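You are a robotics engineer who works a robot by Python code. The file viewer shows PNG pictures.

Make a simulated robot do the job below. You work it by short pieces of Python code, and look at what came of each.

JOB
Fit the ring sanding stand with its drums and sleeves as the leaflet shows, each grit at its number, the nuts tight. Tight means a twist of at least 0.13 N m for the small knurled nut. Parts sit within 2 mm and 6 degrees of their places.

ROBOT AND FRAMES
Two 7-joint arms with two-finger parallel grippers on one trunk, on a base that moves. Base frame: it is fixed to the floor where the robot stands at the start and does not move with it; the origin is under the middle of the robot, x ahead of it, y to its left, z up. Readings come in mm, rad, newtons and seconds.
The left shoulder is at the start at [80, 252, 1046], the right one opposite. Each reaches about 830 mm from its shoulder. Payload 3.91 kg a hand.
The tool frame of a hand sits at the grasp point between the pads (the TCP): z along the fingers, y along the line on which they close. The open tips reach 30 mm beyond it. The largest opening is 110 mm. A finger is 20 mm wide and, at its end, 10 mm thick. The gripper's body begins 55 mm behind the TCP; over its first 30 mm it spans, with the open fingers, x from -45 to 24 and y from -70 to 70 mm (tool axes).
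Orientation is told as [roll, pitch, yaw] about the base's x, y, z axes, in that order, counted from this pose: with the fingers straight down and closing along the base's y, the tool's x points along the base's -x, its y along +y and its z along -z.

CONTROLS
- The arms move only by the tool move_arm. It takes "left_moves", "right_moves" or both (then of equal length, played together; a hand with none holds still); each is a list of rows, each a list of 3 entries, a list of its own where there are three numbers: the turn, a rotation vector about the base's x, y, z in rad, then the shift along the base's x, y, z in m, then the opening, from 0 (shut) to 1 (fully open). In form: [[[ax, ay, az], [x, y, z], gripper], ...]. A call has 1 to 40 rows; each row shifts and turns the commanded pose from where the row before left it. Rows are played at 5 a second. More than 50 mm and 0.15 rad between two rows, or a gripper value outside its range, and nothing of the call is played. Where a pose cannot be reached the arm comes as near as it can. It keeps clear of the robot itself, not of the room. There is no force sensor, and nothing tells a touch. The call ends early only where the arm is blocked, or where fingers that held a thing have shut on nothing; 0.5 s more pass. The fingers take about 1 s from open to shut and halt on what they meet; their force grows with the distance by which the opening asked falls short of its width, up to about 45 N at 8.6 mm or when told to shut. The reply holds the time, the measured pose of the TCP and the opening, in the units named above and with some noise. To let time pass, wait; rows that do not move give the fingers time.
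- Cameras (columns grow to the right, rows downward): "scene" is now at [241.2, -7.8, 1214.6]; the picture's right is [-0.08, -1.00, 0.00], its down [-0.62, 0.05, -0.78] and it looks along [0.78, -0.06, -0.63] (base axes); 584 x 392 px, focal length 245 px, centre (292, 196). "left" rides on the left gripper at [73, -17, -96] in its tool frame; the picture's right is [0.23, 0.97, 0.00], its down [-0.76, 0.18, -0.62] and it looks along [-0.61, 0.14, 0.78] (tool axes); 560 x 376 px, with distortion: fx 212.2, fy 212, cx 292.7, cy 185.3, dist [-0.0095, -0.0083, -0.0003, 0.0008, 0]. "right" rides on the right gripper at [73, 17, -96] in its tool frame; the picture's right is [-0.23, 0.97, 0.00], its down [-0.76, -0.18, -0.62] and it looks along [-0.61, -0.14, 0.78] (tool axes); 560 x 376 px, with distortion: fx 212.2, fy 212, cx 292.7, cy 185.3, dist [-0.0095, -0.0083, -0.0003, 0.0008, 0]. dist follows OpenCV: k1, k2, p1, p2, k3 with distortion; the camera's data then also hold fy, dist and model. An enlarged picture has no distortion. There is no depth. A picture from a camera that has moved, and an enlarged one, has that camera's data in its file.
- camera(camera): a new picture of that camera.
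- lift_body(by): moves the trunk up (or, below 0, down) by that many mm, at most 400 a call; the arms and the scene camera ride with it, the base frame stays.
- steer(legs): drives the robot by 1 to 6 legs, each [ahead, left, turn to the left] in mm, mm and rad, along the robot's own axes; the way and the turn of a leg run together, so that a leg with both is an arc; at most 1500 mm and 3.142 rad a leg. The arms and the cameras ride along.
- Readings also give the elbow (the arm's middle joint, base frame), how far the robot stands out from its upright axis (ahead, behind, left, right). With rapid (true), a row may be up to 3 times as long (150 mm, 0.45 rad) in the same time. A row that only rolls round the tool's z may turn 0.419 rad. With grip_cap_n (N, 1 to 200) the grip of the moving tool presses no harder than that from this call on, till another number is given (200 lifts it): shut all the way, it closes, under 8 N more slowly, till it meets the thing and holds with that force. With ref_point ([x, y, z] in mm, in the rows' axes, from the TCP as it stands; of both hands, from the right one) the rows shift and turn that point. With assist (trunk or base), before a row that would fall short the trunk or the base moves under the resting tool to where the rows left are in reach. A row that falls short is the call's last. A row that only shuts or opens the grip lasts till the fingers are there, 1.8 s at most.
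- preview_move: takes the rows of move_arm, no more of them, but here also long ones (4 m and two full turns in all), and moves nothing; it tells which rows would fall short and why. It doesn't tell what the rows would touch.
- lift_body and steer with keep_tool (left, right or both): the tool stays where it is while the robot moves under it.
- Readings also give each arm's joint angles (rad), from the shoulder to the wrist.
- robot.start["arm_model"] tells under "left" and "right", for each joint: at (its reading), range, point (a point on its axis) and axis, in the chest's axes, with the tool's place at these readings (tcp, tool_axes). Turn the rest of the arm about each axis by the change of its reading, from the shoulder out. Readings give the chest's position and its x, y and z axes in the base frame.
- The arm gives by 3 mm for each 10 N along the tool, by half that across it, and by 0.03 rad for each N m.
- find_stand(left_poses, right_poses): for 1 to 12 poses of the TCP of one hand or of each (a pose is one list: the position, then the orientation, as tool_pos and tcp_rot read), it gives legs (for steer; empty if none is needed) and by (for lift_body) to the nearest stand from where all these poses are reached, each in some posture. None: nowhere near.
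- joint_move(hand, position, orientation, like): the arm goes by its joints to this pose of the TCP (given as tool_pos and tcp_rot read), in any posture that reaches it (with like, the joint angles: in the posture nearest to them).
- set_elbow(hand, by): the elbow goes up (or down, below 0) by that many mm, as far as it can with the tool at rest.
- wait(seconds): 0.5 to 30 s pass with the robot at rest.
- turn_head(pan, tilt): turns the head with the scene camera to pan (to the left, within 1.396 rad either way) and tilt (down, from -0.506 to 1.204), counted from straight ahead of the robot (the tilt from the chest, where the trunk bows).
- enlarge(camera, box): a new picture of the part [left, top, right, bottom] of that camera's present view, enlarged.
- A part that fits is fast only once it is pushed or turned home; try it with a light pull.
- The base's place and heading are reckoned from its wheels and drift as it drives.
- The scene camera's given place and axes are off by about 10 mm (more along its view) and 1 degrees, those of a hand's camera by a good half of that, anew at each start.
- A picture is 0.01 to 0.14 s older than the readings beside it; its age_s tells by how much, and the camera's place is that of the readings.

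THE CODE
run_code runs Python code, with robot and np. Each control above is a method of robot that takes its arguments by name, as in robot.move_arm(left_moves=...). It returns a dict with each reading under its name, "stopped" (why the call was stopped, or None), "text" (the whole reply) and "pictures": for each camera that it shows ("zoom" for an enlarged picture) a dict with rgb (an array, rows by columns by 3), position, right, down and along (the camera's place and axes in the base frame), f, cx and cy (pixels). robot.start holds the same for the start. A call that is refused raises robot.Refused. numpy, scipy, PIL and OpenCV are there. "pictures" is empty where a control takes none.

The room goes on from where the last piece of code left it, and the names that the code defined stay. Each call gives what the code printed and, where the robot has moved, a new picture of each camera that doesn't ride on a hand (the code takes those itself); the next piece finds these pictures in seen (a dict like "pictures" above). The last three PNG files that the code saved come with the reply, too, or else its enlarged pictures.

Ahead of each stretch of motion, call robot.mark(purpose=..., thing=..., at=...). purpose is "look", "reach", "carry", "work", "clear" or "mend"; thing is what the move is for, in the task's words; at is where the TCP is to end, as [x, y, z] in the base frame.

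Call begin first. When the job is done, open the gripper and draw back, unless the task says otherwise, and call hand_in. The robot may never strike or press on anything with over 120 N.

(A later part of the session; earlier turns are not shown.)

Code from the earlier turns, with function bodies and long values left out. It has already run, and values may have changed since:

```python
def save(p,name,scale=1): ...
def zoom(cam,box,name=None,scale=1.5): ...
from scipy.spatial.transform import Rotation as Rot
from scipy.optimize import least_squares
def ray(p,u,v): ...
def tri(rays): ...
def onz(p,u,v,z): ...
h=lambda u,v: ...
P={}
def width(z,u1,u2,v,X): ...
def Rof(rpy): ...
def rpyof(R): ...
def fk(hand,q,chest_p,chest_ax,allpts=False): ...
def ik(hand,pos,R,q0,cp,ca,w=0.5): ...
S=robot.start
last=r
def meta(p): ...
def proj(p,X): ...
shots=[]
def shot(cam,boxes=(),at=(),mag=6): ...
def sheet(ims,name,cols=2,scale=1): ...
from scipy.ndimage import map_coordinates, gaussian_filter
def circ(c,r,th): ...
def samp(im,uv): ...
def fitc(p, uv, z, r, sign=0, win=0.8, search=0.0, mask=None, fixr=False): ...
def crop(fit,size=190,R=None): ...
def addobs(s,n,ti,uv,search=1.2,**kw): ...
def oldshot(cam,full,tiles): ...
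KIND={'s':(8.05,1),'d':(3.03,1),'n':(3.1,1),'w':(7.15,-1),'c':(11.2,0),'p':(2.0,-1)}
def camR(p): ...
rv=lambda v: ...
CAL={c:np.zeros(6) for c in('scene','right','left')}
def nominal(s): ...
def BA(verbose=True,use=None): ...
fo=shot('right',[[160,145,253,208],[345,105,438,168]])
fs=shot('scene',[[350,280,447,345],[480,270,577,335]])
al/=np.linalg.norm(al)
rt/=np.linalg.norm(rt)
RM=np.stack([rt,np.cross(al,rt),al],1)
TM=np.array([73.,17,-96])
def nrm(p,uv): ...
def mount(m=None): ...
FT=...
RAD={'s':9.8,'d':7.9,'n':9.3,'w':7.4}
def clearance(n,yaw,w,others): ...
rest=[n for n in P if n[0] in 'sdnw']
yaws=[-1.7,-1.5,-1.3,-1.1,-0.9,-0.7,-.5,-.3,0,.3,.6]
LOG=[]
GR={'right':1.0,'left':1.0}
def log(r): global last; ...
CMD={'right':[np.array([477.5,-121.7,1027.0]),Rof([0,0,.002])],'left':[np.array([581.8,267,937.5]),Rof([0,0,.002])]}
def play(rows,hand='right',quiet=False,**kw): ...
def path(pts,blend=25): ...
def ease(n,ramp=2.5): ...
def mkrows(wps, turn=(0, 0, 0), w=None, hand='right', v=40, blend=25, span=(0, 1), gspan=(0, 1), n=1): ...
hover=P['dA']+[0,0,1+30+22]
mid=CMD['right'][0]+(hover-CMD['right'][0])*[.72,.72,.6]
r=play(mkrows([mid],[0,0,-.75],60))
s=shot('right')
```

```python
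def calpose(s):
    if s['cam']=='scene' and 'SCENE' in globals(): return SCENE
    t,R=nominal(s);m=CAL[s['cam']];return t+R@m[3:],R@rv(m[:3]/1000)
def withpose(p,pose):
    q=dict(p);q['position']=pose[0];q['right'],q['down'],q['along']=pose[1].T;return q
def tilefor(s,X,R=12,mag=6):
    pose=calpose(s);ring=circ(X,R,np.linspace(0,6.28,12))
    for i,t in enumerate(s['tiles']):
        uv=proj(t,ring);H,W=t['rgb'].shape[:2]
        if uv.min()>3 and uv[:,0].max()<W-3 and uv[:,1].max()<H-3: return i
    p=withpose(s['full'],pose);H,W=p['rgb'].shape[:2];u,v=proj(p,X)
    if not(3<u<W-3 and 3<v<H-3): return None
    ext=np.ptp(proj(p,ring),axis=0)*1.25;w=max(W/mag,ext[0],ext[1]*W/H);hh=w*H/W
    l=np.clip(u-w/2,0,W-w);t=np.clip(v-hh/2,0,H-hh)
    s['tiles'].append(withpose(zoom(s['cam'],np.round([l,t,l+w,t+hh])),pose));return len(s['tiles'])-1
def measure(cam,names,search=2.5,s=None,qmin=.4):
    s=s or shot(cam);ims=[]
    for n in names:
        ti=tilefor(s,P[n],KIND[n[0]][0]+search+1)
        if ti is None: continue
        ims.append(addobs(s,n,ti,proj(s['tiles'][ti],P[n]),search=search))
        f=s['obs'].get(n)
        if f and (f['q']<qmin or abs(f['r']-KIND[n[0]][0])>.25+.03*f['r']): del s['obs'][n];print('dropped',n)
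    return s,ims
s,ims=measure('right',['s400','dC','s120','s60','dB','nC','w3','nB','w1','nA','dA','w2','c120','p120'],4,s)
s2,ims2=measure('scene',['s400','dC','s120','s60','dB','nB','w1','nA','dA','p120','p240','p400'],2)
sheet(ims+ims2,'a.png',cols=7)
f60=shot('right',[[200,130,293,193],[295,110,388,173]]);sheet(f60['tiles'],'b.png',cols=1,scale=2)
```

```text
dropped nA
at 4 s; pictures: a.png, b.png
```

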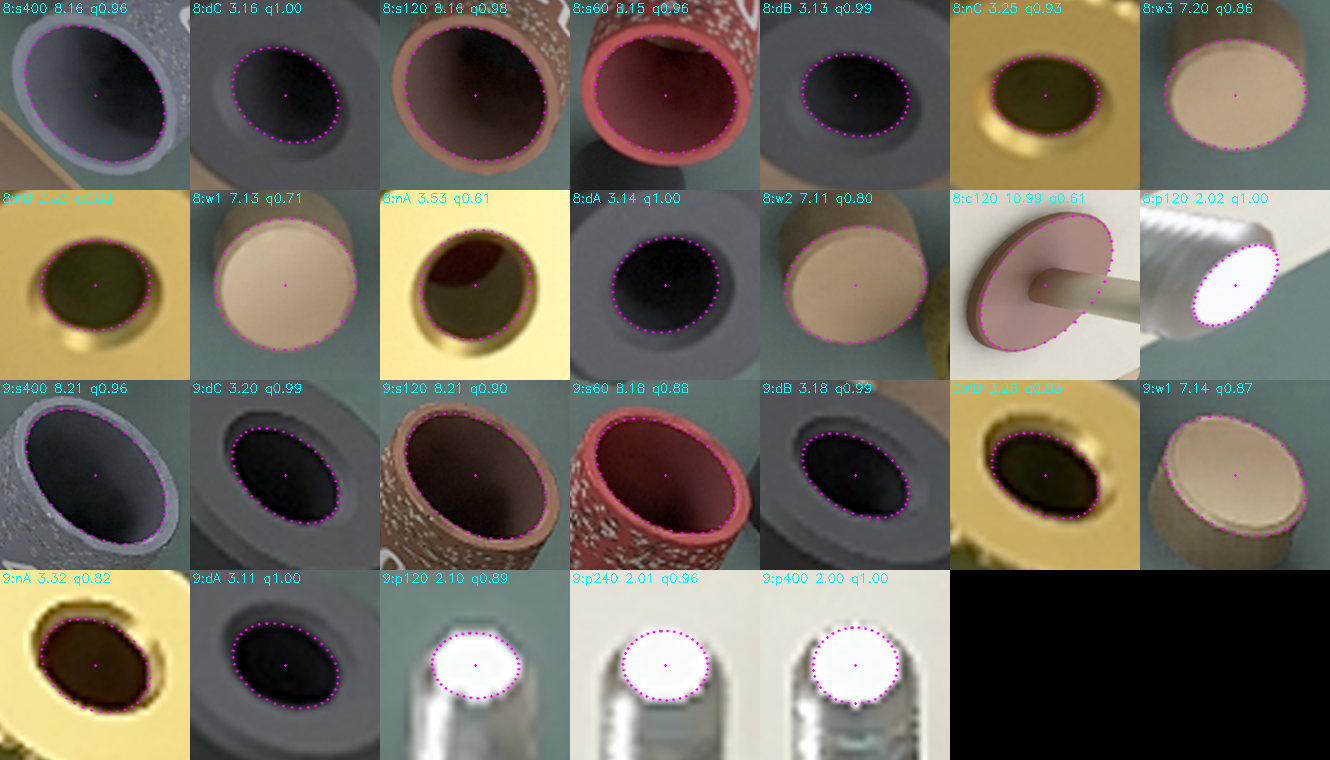

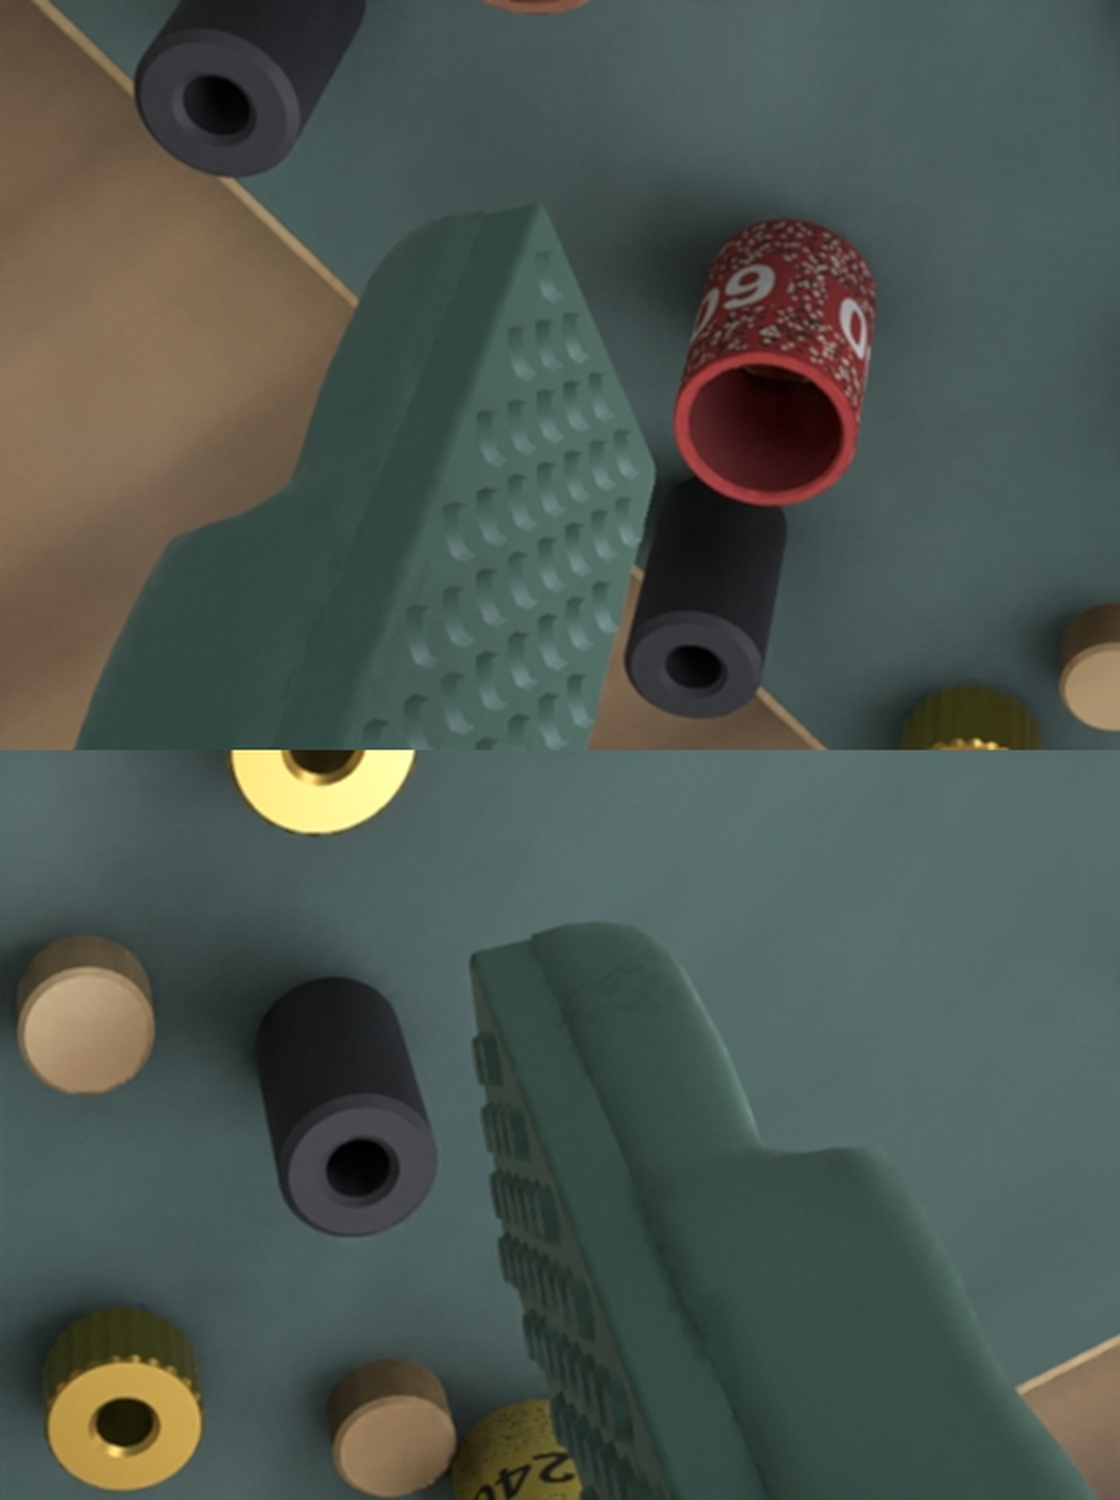

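```python
FT+=[(60.0,1,-1,nrm(f60['tiles'][0],h(541,205))),(60.0,-1,-1,nrm(f60['tiles'][0],h(657,467))),(60.0,1,1,nrm(f60['tiles'][1],h(472,204)))]
KIND={'s':(8.17,1),'d':(3.15,1),'n':(3.25,1),'w':(7.15,-1),'c':(11.2,0),'p':(2.0,-1)}
CP=np.array([213.6,41.3,1056.2]);CA=(rv([0,0,.002])@np.array(S['chest axes']).T).T
def fkr(L,hand='right'): return fk(hand,L[hand+'_joint angles'],CP,CA)
def cmp(Ls,hand='right'):
    for L in Ls:
        p,R=fkr(L,hand);c=L['cmd'][hand]
        print(L['t'],'fk-cmd',p-c[0],1000*Rot.from_matrix(R@c[1].T).as_rotvec(),'read-cmd',L[hand+'_tool_pos']-c[0],1000*Rot.from_matrix(Rof(L[hand+'_tcp_rot'])@c[1].T).as_rotvec())
cmp(LOG)
FP=np.array([9.4,.5,30.])
def BA(verbose=True,use=None,pts=True):
    global FP
    ss=[s for s in (use or shots) if s['obs']]
    names=sorted({n for s in ss for n in s['obs']})
    x0=np.r_[CAL['scene'],CAL['right'],CAL['left'],np.zeros(3),FP,np.concatenate([s.get('e',np.zeros(6)) for s in ss]),np.concatenate([P[n] for n in names])]
    o=24+6*len(ss); ix={n:i for i,n in enumerate(names)}
    data=[]
    for s in ss:
        ns=list(s['obs']);F=[s['obs'][n] for n in ns]
        data.append((np.array([ix[n] for n in ns]),np.array([nrm(f['p'],f['uv']) for f in F]),np.array([{'c':.25,'w':.15,'n':.15,'p':.08}.get(n[0],.06) for n in ns]),nominal(s)))
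    groups=[[ix[n] for n in names if n[0]==k and n[-1]!='*'] for k in 'sdnwcp']
    def pose(x,i):
        s=ss[i];t,R=data[i][3];e=x[24+6*i:30+6*i];m=x[6*('scene','right','left').index(s['cam']):][:6]
        t=t+e[3:]+R@m[3:];R=rv(e[:3]/1000)@R@rv(m[:3]/1000)
        if s.get('old'): Q=rv([0,0,x[20]/1000]);t=Q@t+[x[18],x[19],0];R=Q@R
        return t,R
    def fing(x):
        t,R=mount(x[6:12]);out=[]
        for w,sx,sy,n in FT:
            d=(np.array([sx*x[21],sy*(w/2+x[22]),x[23]])-t)@R;out.append(d[:2]-n*d[2])
        return np.array(out)
    def f(x,split=False):
        X=x[o:].reshape(-1,3);res=[]
        for i,s in enumerate(ss):
            t,R=pose(x,i);idx,m,sg,_=data[i];d=(X[idx]-t)@R
            e=(d[:,:2]-m*d[:,2:]); res.append(e if split else (e/np.hypot(sg[:,None],d[:,2:]*1e-4)).ravel())
        if split: return res
        res=np.concatenate(res); res=[np.sign(res)*np.sqrt(8*(np.sqrt(1+res**2/4)-1))]
        for i,s in enumerate(ss): res.append(x[24+6*i:30+6*i]/s.get('sig',np.array([1.2]*3+[.6]*3)))
        res+= [x[:6]/[12,12,12,7,7,15],x[6:12]/[7,7,7,4,4,6],x[12:18]/[7,7,7,4,4,6],x[18:21]/[3,3,5],(x[21:24]-[9.5,.5,30])/[1,.4,.5],fing(x).ravel()/.15]
        for g in groups:
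            if len(g)>1: res.append((X[g,2]-X[g,2].mean())/.1)
        for k in('120','240','400'):
            if 'c'+k in ix and 'p'+k in ix: res.append((X[ix['c'+k],:2]-X[ix['p'+k],:2])/.05)
        res.append((x[o:]-x0[o:])/300)
        return np.concatenate(res)
    sol=least_squares(f,x0,method='lm');x=sol.x
    sd=np.sqrt(np.diag(np.linalg.inv(sol.jac.T@sol.jac)))
    for i,c in enumerate(('scene','right','left')): CAL[c]=x[6*i:6*i+6]
    FP=x[21:24]
    for i,s in enumerate(ss): s['e']=x[24+6*i:30+6*i]; s['pose']=pose(x,i)
    for n in names: P[n]=x[o+3*ix[n]:][:3].copy()
    if verbose:
        print('cost',sol.cost,len(sol.fun)-len(x))
        for i,c in enumerate(('scene','right','left')): print(c,CAL[c],'+-',sd[6*i:6*i+6])
        print('odo',x[18:21],'finger',FP,fing(x).ravel())
        for s,e in zip(ss,f(x,True)): print(s['id'],s['cam'],len(e),'rms %.2f max %.2f'%(np.sqrt((e**2).mean()),np.abs(e).max()),list(s['obs'])[np.abs(e).max(1).argmax()],s['e'])
        for n in names:
            if pts is True or n in pts: print(n,P[n],'+-',sd[o+3*ix[n]:][:3])
BA()
```

```text
1.9 fk-cmd [ 0.6   0.13 -0.79] [ 0.24 -0.8   0.09] read-cmd [-0.2  0.   0.4] [0. 0. 2.]
3.9 fk-cmd [ 0.43  0.04 -2.16] [1.6  2.63 0.5 ] read-cmd [ 0.57 -0.36 -0.65] [ 0.68  0.73 -1.  ]
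cost 25.51766196764348 209
scene [  6.76  -9.42  13.23   1.61  -7.51 -23.27] +- [1.4  1.83 1.38 0.98 0.93 1.13]
right [-0.42 -5.76  6.66  1.6   4.84 -2.73] +- [1.3  1.65 1.07 0.27 0.38 0.7 ]
left [ -1.23   2.66 -10.34   0.44   1.51  -0.04] +- [2.29 2.2  2.58 1.59 1.31 1.38]
odo [0.19 1.96 0.47] finger [ 9.57  0.86 30.12] [ 0.01 -0.06  0.05  0.02  0.03 -0.01  0.04 -0.12  0.08 -0.02 -0.09  0.14 -0.09  0.09]
0 right 16 rms 0.05 max 0.13 c240 [-1.09  0.46  0.45  0.13 -0.83 -0.11]
1 left 6 rms 0.09 max 0.21 c240 [-0.09  0.32 -0.17 -0.26 -0.27  0.  ]
2 scene 12 rms 0.04 max 0.11 c120 [ 0.37 -0.07  0.04 -0.02  0.02  0.01]
3 scene 19 rms 0.06 max 0.18 c240 [-0.21 -0.21  0.1  -0.17 -0.26  0.  ]
4 right 3 rms 0.03 max 0.04 s400 [ 0.   -0.12 -0.46 -0.1   0.05  0.  ]
5 left 4 rms 0.08 max 0.15 w1 [-0.03 -0.38  0.45  0.28  0.29  0.02]
8 right 13 rms 0.06 max 0.22 c120 [ 0.82 -0.65 -0.76 -0.05  0.78  0.02]
9 scene 12 rms 0.04 max 0.11 nA [ 0.    0.2  -0.15  0.2   0.22  0.05]
c120 [752.5  -29.85 774.53] +- [1.1  0.66 1.37]
c240 [697.39  -6.25 774.47] +- [0.93 0.66 1.37]
c400 [642.25  17.36 774.52] +- [0.79 0.69 1.37]
dA [ 685.54 -186.4   779.85] +- [0.88 0.63 1.31]
dB [ 648.01 -286.57  779.77] +- [0.79 0.87 1.31]
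dC [ 575.83 -249.28  779.76] +- [0.61 0.72 1.31]
nA [ 661.47 -158.37  761.6 ] +- [0.82 0.59 1.37]
nB [ 691.44 -233.56  761.63] +- [0.92 0.76 1.38]
nC [ 692.51 -299.79  761.63] +- [0.94 0.96 1.38]
p120 [752.5  -29.85 815.75] +- [1.1  0.66 1.25]
p240 [697.39  -6.24 815.75] +- [0.93 0.66 1.25]
p400 [642.25  17.37 815.74] +- [0.79 0.68 1.25]
s120 [ 592.64 -214.87  779.72] +- [0.63 0.65 1.31]
s240 [ 741.78 -216.65  779.63] +- [1.08 0.74 1.31]
s400 [ 534.87 -227.15  779.7 ] +- [0.54 0.66 1.3 ]
s60 [ 639.24 -253.06  779.7 ] +- [0.76 0.77 1.31]
w1 [ 660.48 -196.93  758.86] +- [0.82 0.66 1.39]
w2 [ 721.22 -219.96  758.87] +- [1.02 0.75 1.39]
w3 [ 699.98 -276.13  758.86] +- [0.96 0.89 1.39]
at 4 s; pictures: none, as the robot has not moved
```

```python
def yawof(hand='right'): return rpyof(CMD[hand][1])[2]
tgt=np.r_[P['dA'][:2],826]
r=play(mkrows([tgt+[0,0,25],tgt],[0,0,-1.1-yawof()],30,v=30))
s,ims=measure('right',['s120','w1','nA','dA','s400','dC','s60'],2)
save(s['full'],'b.png',2);sheet(ims,'a.png',cols=7)
f30=shot('right',[[240,115,333,178]]);sheet(f30['tiles'],'c.png',cols=1,scale=2)
cmp(LOG)
```

```text
t 5.7 cmd [ 685.54 -186.4   826.  ] [0.0, 0.0, -1.1] read [685.4, -186.2, 825.7] [0.002, -0.001, -1.098] w 29.0 q [2.061, 0.78, -1.545, 1.751, 1.499, -1.546, 2.072] chest [213.6, 40.6, 1058.0] [-307.0, 207.0]
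dropped dA
1.9 fk-cmd [ 0.6   0.13 -0.79] [ 0.24 -0.8   0.09] read-cmd [-0.2  0.   0.4] [0. 0. 2.]
3.9 fk-cmd [ 0.43  0.04 -2.16] [1.6  2.63 0.5 ] read-cmd [ 0.57 -0.36 -0.65] [ 0.68  0.73 -1.  ]
5.7 fk-cmd [ 0.32  0.19 -2.89] [-1.87 -1.81  1.23] read-cmd [-0.14  0.2  -0.3 ] [ 0.02 -2.24  2.  ]
at 6 s; pictures: scene, b.png, a.png, c.png
```

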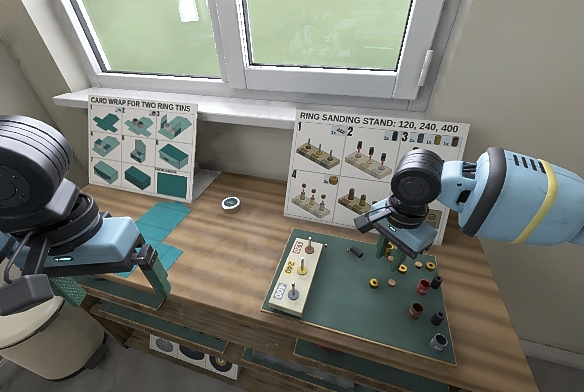

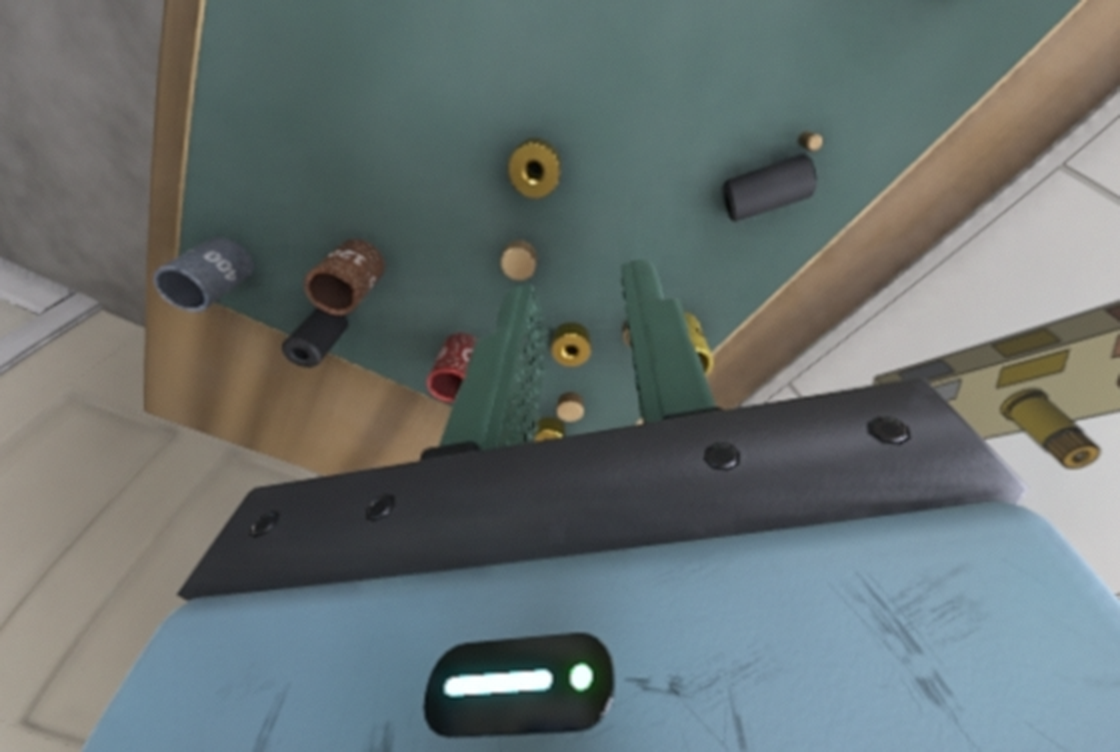

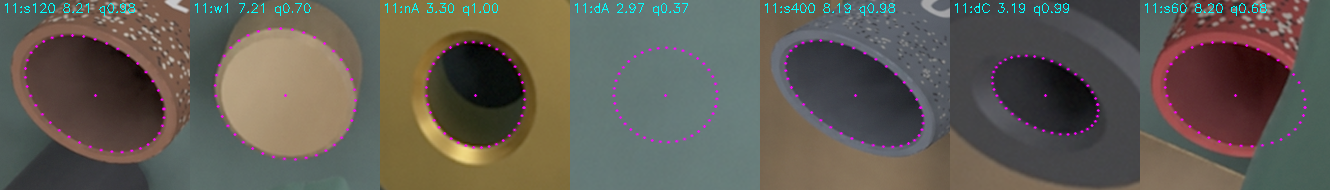

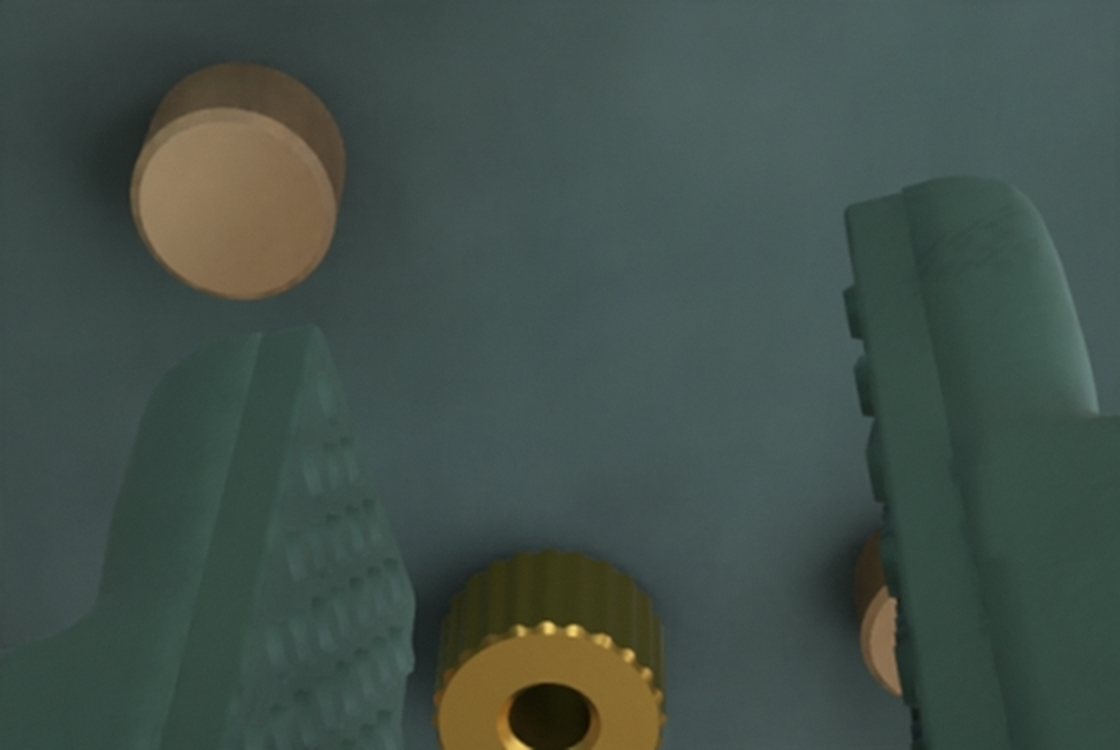

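```python
sH=s
s2,ims2=measure('scene',['s400','dC','s120','s60','dB','nB','nC','w1','nA','p120','p240','p400'],2)
for n,f in s2['obs'].items(): print(n,f['c']-P[n])
for n,f in sH['obs'].items(): print('hand',n,f['c']-P[n])
lyR=shot('right',[[335,60,428,123],[310,140,403,203]]);lyS=shot('scene',[[320,225,417,290]])
sheet([lyR['tiles'][0]],'a.png',cols=1,scale=2);sheet([lyS['tiles'][0]],'b.png',cols=1,scale=2);sheet([lyR['tiles'][1]],'c.png',cols=1,scale=1.5)
t,R=mount()
for uv in [(317,325),(846,208)]:
    d=R@np.r_[nrm(f30['tiles'][0],h(*uv)),1];print(t+d*(FP[2]-t[2])/d[2])
```

```text
s400 [-0.12 -0.15  0.  ]
dC [-0.04 -0.17  0.  ]
s120 [-0.05 -0.19  0.  ]
s60 [-0.09 -0.19  0.  ]
dB [-0.05 -0.22  0.  ]
nB [-0.09 -0.21  0.  ]
nC [-0.1  -0.15  0.  ]
w1 [-0.13 -0.23  0.  ]
nA [-0.15 -0.25  0.  ]
p120 [-0.16 -0.16  0.  ]
p240 [-0.19 -0.16  0.  ]
p400 [-0.12 -0.23  0.  ]
hand s120 [-0.5  -0.13  0.  ]
hand w1 [-0.72 -0.14  0.  ]
hand nA [-0.86 -0.27  0.  ]
hand s400 [-0.39 -0.15  0.  ]
hand dC [-0.45 -0.15  0.  ]
hand s60 [-0.65  0.05  0.  ]
[  9.66 -15.45  30.12]
[ 9.57 15.31 30.12]
at 6 s; pictures: a.png, b.png, c.png
```

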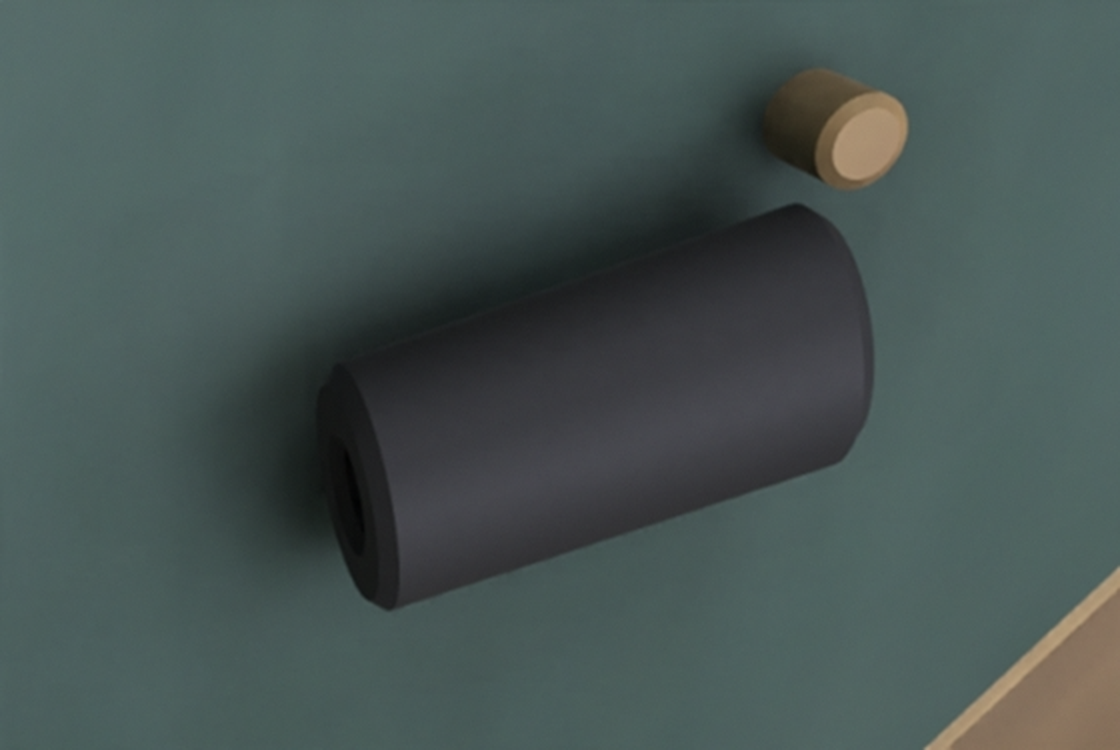

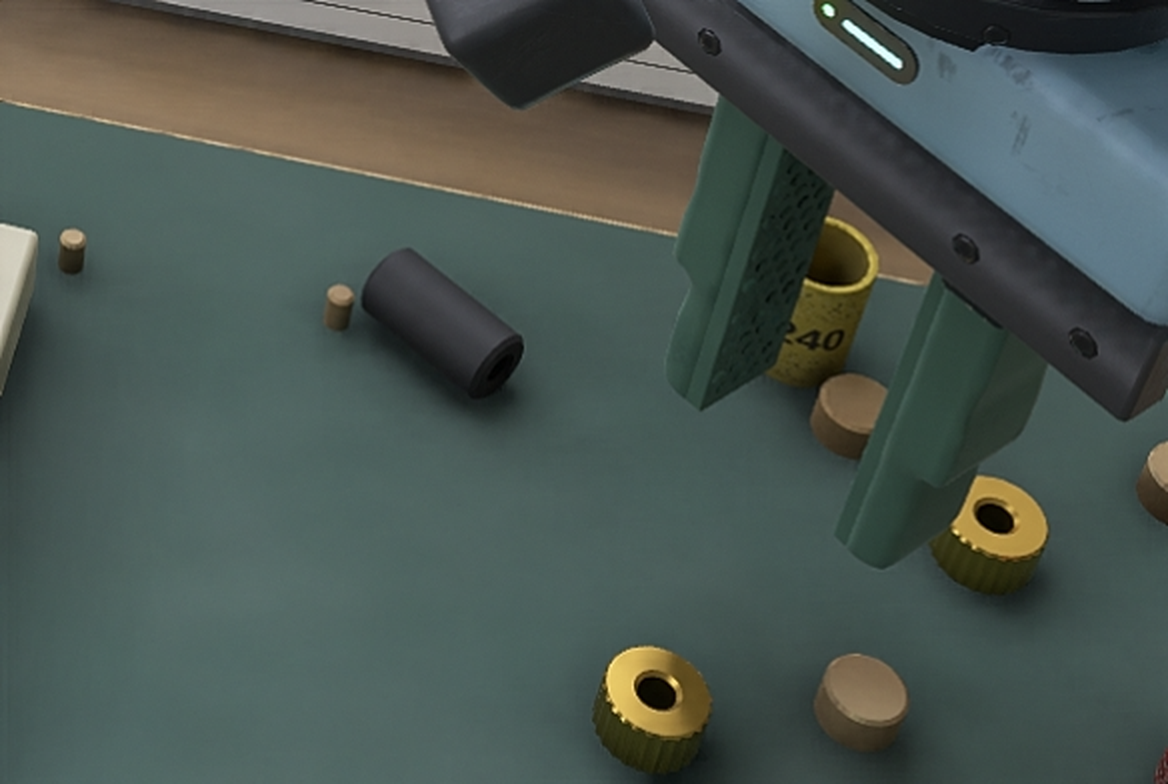

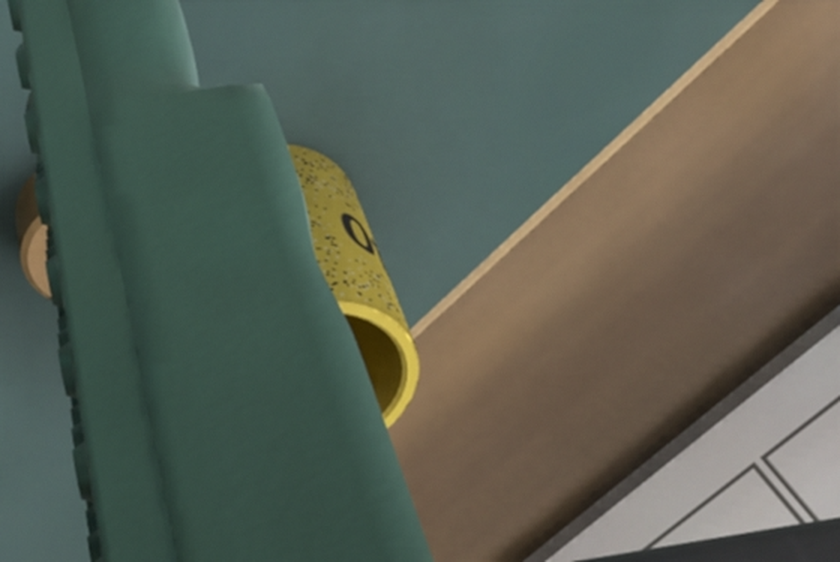

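```python
FT+=[(29.0,1,-1,nrm(f30['tiles'][0],h(317,325))),(29.0,1,1,nrm(f30['tiles'][0],h(846,208)))]
def fuse(s):
    # nominal hand camera pose: mean of camera reading, TCP reading and command
    L=s['log'];c=L['cmd']['right'];Rc=camR(s['full'])@RM.T
    Rs=[Rc,Rof(L['right_tcp_rot']),fkr(L)[1]];R=Rot.from_matrix(Rs).mean().as_matrix()
    t=(s['full']['position']-R@TM+L['right_tool_pos']+c[0])/3
    s['nom']=(t+R@TM,R@RM);s['sig']=np.array([1.]*3+[.4]*3)
for s,L in ((shots[0],LOG[0]),(shots[8],LOG[1]),(sH,LOG[2])): s['log']=L;fuse(s)
del sH['obs']['s60']
BA(pts=['dB','dC','p120','p240','p400','nA'])
SCENE=s2['pose']
tR=withpose(lyR['tiles'][0],sH['pose']);tS=withpose(lyS['tiles'][0],SCENE)
print('end',tri([ray(tR,*h(348,494)),ray(tS,*h(498,367))]))
print('peg',tri([ray(tR,*h(865,143)),ray(tS,*h(340,293))]))
def fitcyl(views,c,a,r,L,win=(1.5,.6,.3),fixr=False,rng=(-.8,.8),sides=(-1,1)):
    # silhouette lines of a cylinder; returns point on the axis, axis, radius
    ims=[gaussian_filter(np.sqrt(p['rgb'].astype(float)+4),(.7,.7,0)) for p in views]
    for w in win:
        rays=[]
        for p,im in zip(views,ims):
            v=c-p['position'];v=v-a*(v@a);D=np.linalg.norm(v);v/=D;n=np.cross(a,v)
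            for sg in sides:
                nn=sg*n*np.sqrt(1-(r/D)**2)-v*r/D;off=np.linspace(-w,w,41)
                for t in np.linspace(rng[0],rng[1],25)*L/2:
                    X=c+a*t+nn*(r+off[:,None]);g=np.linalg.norm(samp(im,proj(p,X+nn*.15))-samp(im,proj(p,X-nn*.15)),axis=1)
                    d=X[g.argmax()]-p['position'];rays.append((p['position'],d/np.linalg.norm(d)))
        O=np.array([x[0] for x in rays]);Dd=np.array([x[1] for x in rays]);B=np.linalg.svd(a[None])[2][1:]
        def f(x):
            m=np.cross(a+x[2:4]@B,Dd);m/=np.linalg.norm(m,axis=1)[:,None]
            return np.r_[np.abs(((c+x[:2]@B-O)*m).sum(1))-x[4],x[:2]*.01,x[2:4]*.1,(x[4]-r)*(30 if fixr else .01)]
        s=least_squares(f,[0,0,0,0,r],loss='cauchy',f_scale=.1);c=c+s.x[:2]@B;a=a+s.x[2:4]@B;a/=np.linalg.norm(a);r=s.x[4]
    return c,a,r,np.median(np.abs(s.fun))
e0=tri([ray(tR,*h(348,494)),ray(tS,*h(498,367))])[0];e1=onz(tR,*h(822,330),e0[2]);a=(e1-e0)/np.linalg.norm(e1-e0)
cyl=fitcyl([tR,tS],e0+15*a,a,8,30);print(cyl)
for p,pts in ((tR,[(341,362),(390,610),(796,203),(843,460),(348,494)]),(tS,[(520,336),(473,397),(410,248),(364,305),(498,367)])):
    print([round(float((tri([ray(p,*h(*uv)),(cyl[0],cyl[1])])[0]-cyl[0])@cyl[1]),2) for uv in pts])
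```

```text
cost 25.235314504775634 247
scene [  6.9   -9.9   12.74   1.48  -7.2  -23.71] +- [1.27 1.5  1.25 0.78 0.83 0.84]
right [-0.38 -5.84  6.52  1.64  4.85 -2.72] +- [1.15 1.29 1.02 0.21 0.36 0.57]
left [ -1.06   3.09 -11.2    0.49   1.03  -0.75] +- [2.21 2.09 2.49 1.21 1.25 1.23]
odo [0.21 1.94 0.68] finger [ 9.58  0.87 30.12] [-0.01 -0.08  0.03  0.02  0.01 -0.01  0.02 -0.11  0.05 -0.04 -0.11  0.14 -0.11  0.08  0.09  0.05  0.03 -0.02]
0 right 16 rms 0.05 max 0.13 c240 [-0.15  0.49  0.01  0.04 -0.24 -0.1 ]
1 left 6 rms 0.09 max 0.20 c240 [-0.01  0.25 -0.16 -0.31 -0.19 -0.03]
2 scene 12 rms 0.04 max 0.12 c120 [ 0.3  -0.06  0.1  -0.08  0.02 -0.01]
3 scene 19 rms 0.06 max 0.19 c240 [-0.32 -0.26 -0.03 -0.08 -0.34 -0.07]
4 right 3 rms 0.03 max 0.06 s400 [ 0.17 -0.15 -0.21 -0.23  0.21  0.05]
5 left 4 rms 0.09 max 0.15 w1 [-0.11 -0.31  0.48  0.32  0.21  0.05]
8 right 13 rms 0.06 max 0.21 c120 [ 0.01 -0.31 -0.16 -0.01  0.1  -0.14]
9 scene 12 rms 0.04 max 0.09 nA [-0.09  0.23 -0.11  0.15  0.24  0.03]
11 right 5 rms 0.03 max 0.08 nA [ 0.01  0.1  -0.06  0.06  0.04  0.18]
13 scene 12 rms 0.02 max 0.05 nA [0.26 0.01 0.04 0.   0.07 0.11]
dB [ 647.4  -285.9   780.41] +- [0.37 0.46 0.79]
dC [ 575.29 -248.7   780.38] +- [0.31 0.39 0.78]
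nA [ 660.68 -157.82  762.32] +- [0.36 0.35 0.81]
p120 [751.63 -29.39 816.27] +- [0.54 0.41 0.8 ]
p240 [696.54  -5.85 816.27] +- [0.48 0.4  0.81]
p400 [641.45  17.68 816.26] +- [0.45 0.41 0.81]
end (array([ 733.89, -151.75,  761.34]), [0.15761783042953495, 0.15761783042954336])
peg (array([ 755.73, -125.88,  760.13]), [0.13332538854556003, 0.13332538854571352])
(array([ 746.73, -143.98,  760.24]), array([ 0.84,  0.54, -0.02]), np.float64(7.926540504611417), np.float64(0.03369607364373195))
[-13.76, -14.04, 14.26, 14.49, -14.98]
[-14.19, -14.44, 14.47, 14.56, -14.57]
at 6 s; pictures: none, as the robot has not moved
```

```python
psi=np.arctan2(cyl[1][1],cyl[1][0]);print(psi)
th=np.radians(35)
R1=Rof([0,-th,psi]);T1=np.array([743,-146,759.5])-30*R1[:,2]
q1,e=ik('right',T1,R1,np.array(last['right_joint angles']),CP,CA);print('pick',T1,q1,e)
def prev(poses,hand='right'):
    p,R=CMD[hand];rows=[]
    for t,Q in poses: rows.append([Rot.from_matrix(Q@R.T).as_rotvec().tolist(),((t-p)/1000).tolist(),.3]);p,R=t,Q
    return robot.preview_move(**{hand+'_moves':rows})['text']
for pn in('p120','p240','p400'):
  for y2 in (-1.2,-1.6,-2.0):
    R2=Rof([0,np.pi/2-th,y2]);T2=np.r_[P[pn][:2],793]-27*R2[:,2]
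    q=q1
    for a in np.linspace(0,1,8):
        q,e=ik('right',T1+(T2-T1)*a+[0,0,60],rv(Rot.from_matrix(R2@R1.T).as_rotvec()*a)@R1,q,CP,CA)
    q2,e=ik('right',T2,R2,q,CP,CA)
    print(pn,y2,q,q2,round(e,1),fk('right',q2,CP,CA,True)[2][[3,5]].ravel(),prev([(T1+[0,0,50],R1),(T1,R1),(T1+[0,0,80],R1),(T2+[0,0,60],R2),(T2,R2)]))
def ringz(p,xy,r,z0,th,span=2.5):
    im=gaussian_filter(np.sqrt(p['rgb'].astype(float)+4),(.7,.7,0));zs=np.arange(z0-span,z0+span,.05)
    g=np.array([np.linalg.norm(samp(im,proj(p,circ([*xy,z+.2],r,th)))-samp(im,proj(p,circ([*xy,z-.2],r,th))),axis=1).mean() for z in zs])
    return zs[g.argmax()]
for s in (shots[8],sH,s2):
  for n in ('dC','s400','s120','nB','nC','dA'):
    if n in s['obs']:
        p=withpose(s['obs'][n]['p'],s['pose']);d=p['position']-P[n];a0=np.arctan2(d[1],d[0])
        rr=fitcyl([p],np.r_[P[n][:2],(P[n][2]+752)/2],np.array([0,0,1.]),RAD[n[0]],P[n][2]-752,win=(.8,.4))[2]
        print(s['id'],n,'r %.2f'%rr,'bottom %.2f'%ringz(p,P[n][:2],rr,752,a0+np.linspace(-.9,.9,30)),'far top %.2f'%ringz(p,P[n][:2],rr,P[n][2]+.5,a0+np.pi+np.linspace(-.9,.9,30)),'view',np.degrees(np.arctan2(np.hypot(*d[:2]),d[2])).round())
```

```text
0.5663996681611932
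pick [ 728.48 -155.23  784.07] [ 1.84  0.91 -1.5   1.91  1.03 -0.93  0.56] 0.0012754350519475655
p120 -1.2 [ 1.86  0.43 -1.18  1.01  2.15 -1.49  1.72] [ 1.79  0.4  -1.22  0.93  2.14 -1.46  1.6 ] 0.0 [ 531.6  -312.66  941.44  816.04 -195.12  917.38] every row is in reach
p120 -1.6 [ 1.77  0.64 -1.17  1.45  2.   -1.06  2.16] [ 1.68  0.62 -1.2   1.38  2.   -1.01  2.05] 0.0 [ 491.77 -381.41  925.24  746.45 -207.12  917.39] every row is in reach
p120 -2.0 [ 1.77  0.77 -1.26  1.77  1.56 -0.72  2.84] [ 1.67  0.75 -1.29  1.71  1.54 -0.64  2.75] 0.0 [ 467.66 -416.9   931.12  677.69 -191.08  917.41] every row is in reach
p240 -1.2 [ 1.8   0.54 -1.2   1.36  2.14 -1.34  1.88] [ 1.72  0.52 -1.24  1.3   2.12 -1.29  1.77] 0.0 [ 510.51 -351.7   928.92  760.96 -171.57  917.38] every row is in reach
p240 -1.6 [ 1.74  0.72 -1.2   1.71  1.91 -0.94  2.34] [ 1.65  0.7  -1.24  1.65  1.9  -0.88  2.23] 0.0 [ 474.73 -403.43  922.77  691.37 -183.58  917.39] every row is in reach
p240 -2.0 [ 1.41  0.67 -0.84  1.99  1.23 -1.01  3.  ] [ 1.29  0.66 -0.86  1.93  1.18 -0.91  2.9 ] 0.0 [ 427.01 -396.18  848.41  622.61 -167.53  917.42] every row is in reach
p400 -1.2 [ 1.76  0.61 -1.22  1.63  2.09 -1.2   2.03] [ 1.68  0.6  -1.27  1.57  2.07 -1.15  1.92] 0.0 [ 495.17 -373.61  921.89  705.88 -148.04  917.38] every row is in reach
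p400 -1.6 [ 1.73  0.76 -1.25  1.93  1.78 -0.84  2.54] [ 1.63  0.75 -1.3   1.87  1.75 -0.77  2.43] 0.0 [ 463.79 -416.01  921.93  636.3  -160.04  917.4 ] every row is in reach
p400 -2.0 [ 1.11  0.42 -0.54  2.18  0.99 -1.34  3.  ] [ 0.97  0.41 -0.54  2.12  0.93 -1.23  2.87] 0.0 [ 372.13 -329.56  766.78  567.52 -144.    917.42] every row is in reach
8 dC r 7.48 bottom 751.35 far top 781.13 view 32.0
8 s400 r 0.00 bottom 749.50 far top 779.41 view 30.0
8 s120 r 0.00 bottom 751.20 far top 779.33 view 25.0
8 nB r 0.01 bottom 749.50 far top 760.44 view 34.0
8 nC r 8.50 bottom 750.95 far top 763.79 view 42.0
8 dA r 0.00 bottom 751.05 far top 783.44 view 29.0
11 dC r 7.83 bottom 754.45 far top 780.38 view 48.0
11 s400 r 0.00 bottom 753.35 far top 778.31 view 50.0
11 s120 r 0.00 bottom 753.85 far top 781.78 view 41.0
13 dC r 7.89 bottom 752.15 far top 780.33 view 37.0
13 s400 r 0.00 bottom 751.65 far top 783.26 view 34.0
13 s120 r 0.00 bottom 751.45 far top 783.23 view 36.0
13 nB r 0.03 bottom 753.00 far top 765.29 view 41.0
13 nC r 9.00 bottom 751.35 far top 762.99 view 44.0
at 6 s; pictures: scene
```

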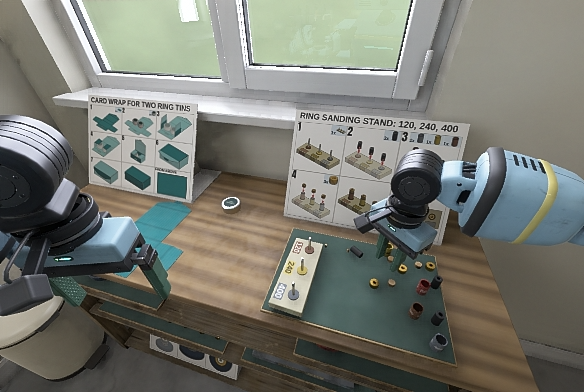

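```python
ZM=751.4
g=np.r_[P['dB'][:2],ZM+15+30]
robot.mark(purpose='reach',thing='drum',at=g.tolist())
c=CMD['right'][0]
r=play(mkrows([np.r_[(c[:2]+g[:2])/2,842],np.r_[g[:2],840],g],v=25,blend=18))
def handshot():
    s=shot('right');s['log']=LOG[-1];fuse(s);return s
def toolpose(s):
    t,R=s.get('pose') or calpose(s);tm,Rm=mount();Rt=R@Rm.T;return t-Rt@tm,Rt
def intool(s,X):
    t,R=toolpose(s);return (np.asarray(X)-t)@R
s,ims=measure('right',['dB','s60'],2,handshot())
print({n:(f['c']-P[n],intool(s,f['c']),f['r']) for n,f in s['obs'].items()})
save(s['full'],'b.png',2);sheet(ims+s['tiles'][:1],'a.png',cols=3)
```

```text
t 7.8 cmd [ 647.4 -285.9  796.4] [0.0, 0.0, -1.1] read [648.6, -285.9, 795.4] [0.002, -0.001, -1.098] w 29.0 q [2.014, 1.07, -1.573, 1.876, 1.468, -1.473, 1.913] chest [212.2, 41.4, 1054.3] [-307.0, 207.0]
{'dB': (array([0.44, 1.2 , 0.  ]), array([ 1.34,  0.18, 15.55]), np.float64(3.20307674418578)), 's60': (array([0.49, 0.92, 0.  ]), array([34.86,  7.5 , 15.6 ]), np.float64(8.146966417205885))}
at 8 s; pictures: scene, b.png, a.png
```

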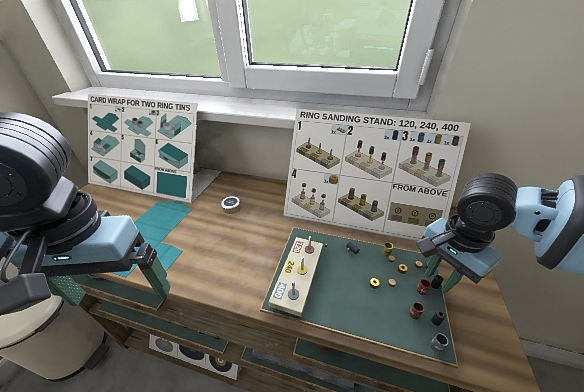

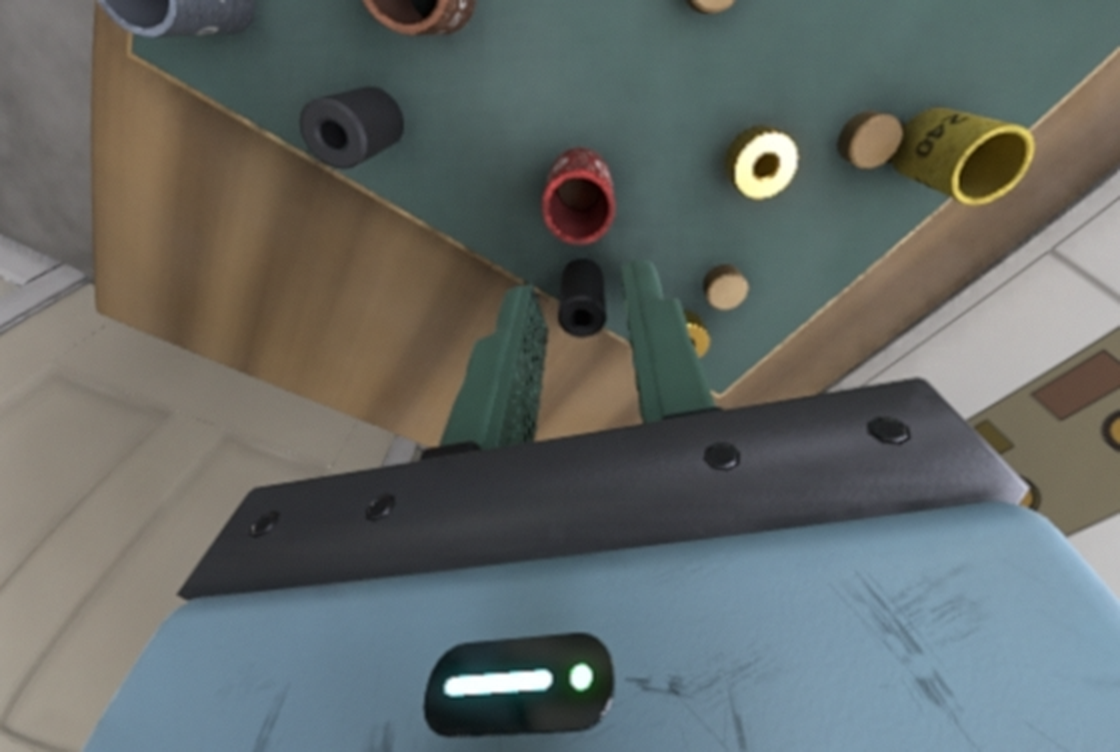

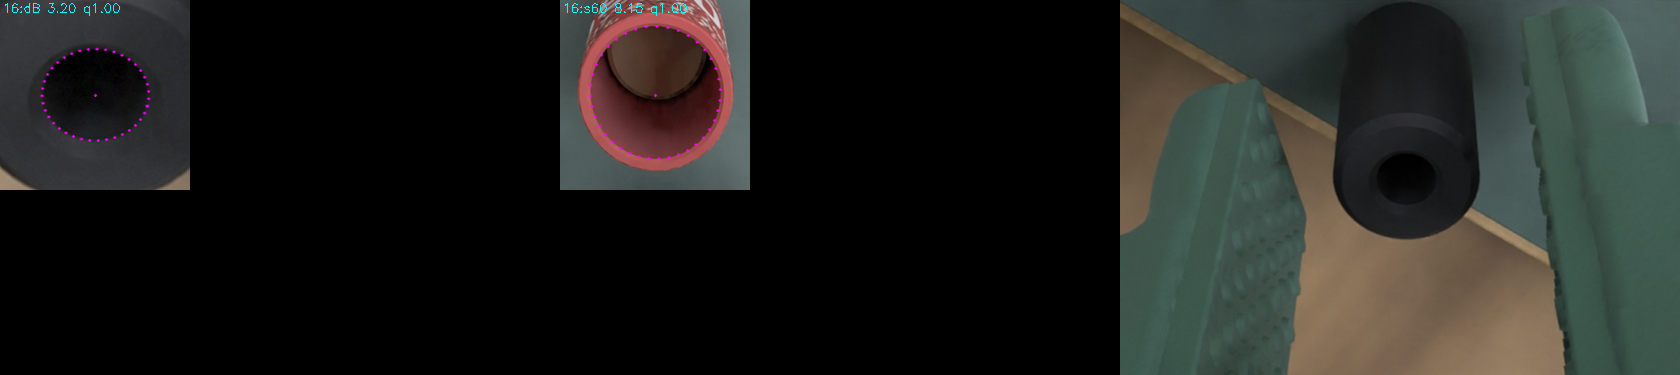

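```python
s,ims=measure('right',['dC','s240','nB','w2','w3'],2,s);sheet(ims,'a.png',cols=5)
BA(pts=['dB','dC','p120','p240','p400','nA']);SCENE=s2['pose']
sG=s;t,R=toolpose(s);print('tool',t,rpyof(R)*1000,'drum in tool',intool(s,P['dB']))
cmp(LOG[-1:])
if np.abs(intool(s,P['dB'])[:2]).max()<1.6:
    r=play([[[0,0,0],[0,0,0],0.0]],grip_cap_n=25)
    s3=handshot();s3['nom']=sG['nom'];ti=tilefor(s3,P['dB']-[0,0,10],16)
    tl=withpose(s3['tiles'][ti],sG['pose']);f=fitc(tl,proj(tl,P['dB']),P['dB'][2],3.17,1,search=1.5);print(intool(sG,f['c']),f['r'],f['q'])
    save(dict(rgb=(255*(tl['rgb']/255.)**.6).astype(np.uint8)),'b.png',2)
```

```text
cost 30.083856275553334 261
scene [  6.38 -10.67  13.04   1.52  -7.38 -23.83] +- [1.16 1.42 1.2  0.77 0.81 0.81]
right [ 0.52 -4.89  6.45  1.49  4.98 -2.68] +- [1.02 1.15 0.98 0.19 0.35 0.56]
left [ -1.3    3.66 -10.88   0.91   1.06  -0.58] +- [2.2  2.07 2.42 1.17 1.25 1.22]
odo [0.03 1.81 0.66] finger [ 9.58  0.85 30.12] [-0.03 -0.09  0.    0.02  0.01 -0.    0.01 -0.1   0.06 -0.05 -0.11  0.14 -0.1   0.08  0.11  0.04  0.04 -0.02]
0 right 16 rms 0.05 max 0.13 c120 [-0.2   0.36 -0.14  0.04 -0.22 -0.14]
1 left 6 rms 0.09 max 0.19 c240 [-0.07  0.3  -0.17 -0.33 -0.2  -0.01]
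2 scene 12 rms 0.04 max 0.10 c120 [ 0.31 -0.    0.06 -0.05  0.02 -0.01]
3 scene 19 rms 0.06 max 0.17 c240 [-0.29 -0.34  0.02 -0.11 -0.36 -0.06]
4 right 3 rms 0.03 max 0.06 s400 [ 0.16 -0.24 -0.26 -0.23  0.2   0.08]
5 left 4 rms 0.09 max 0.17 w1 [-0.04 -0.36  0.49  0.34  0.23  0.03]
8 right 13 rms 0.06 max 0.27 c120 [-0.06 -0.35 -0.12  0.09  0.23 -0.46]
9 scene 12 rms 0.04 max 0.09 nA [-0.1   0.25 -0.12  0.16  0.25  0.03]
11 right 5 rms 0.03 max 0.07 nA [ 0.42 -0.14  0.06  0.27  0.28 -0.07]
13 scene 12 rms 0.02 max 0.06 nA [0.25 0.01 0.03 0.   0.07 0.11]
16 right 7 rms 0.04 max 0.12 nB [-0.16  0.25  0.21 -0.3  -0.39  0.59]
dB [ 647.67 -285.87  779.72] +- [0.29 0.37 0.71]
dC [ 575.46 -248.66  779.72] +- [0.25 0.31 0.7 ]
nA [ 660.9  -157.61  761.68] +- [0.3  0.31 0.73]
p120 [751.86 -29.02 815.82] +- [0.48 0.38 0.75]
p240 [696.73  -5.49 815.82] +- [0.45 0.37 0.76]
p400 [641.6   18.05 815.82] +- [0.43 0.38 0.76]
tool [ 647.93 -286.37  796.56] [    1.9     -1.66 -1098.25] drum in tool [ 0.59 -0.04 16.84]
7.8 fk-cmd [ 0.64 -0.79  0.84] [-1.4  -3.22  0.31] read-cmd [ 1.2 -0.  -1. ] [ 0.02 -2.24  2.  ]
t 8.8 cmd [ 647.4 -285.9  796.4] [0.0, 0.0, -1.1] read [648.7, -285.5, 796.0] [0.002, -0.001, -1.098] w 15.2 q [2.014, 1.068, -1.571, 1.878, 1.468, -1.475, 1.915] chest [212.3, 41.4, 1054.3] [-307.0, 207.0]
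[-0.04  0.05 16.84] 3.245051803544363 0.9333333333333333
at 9 s; pictures: scene, a.png, b.png
```

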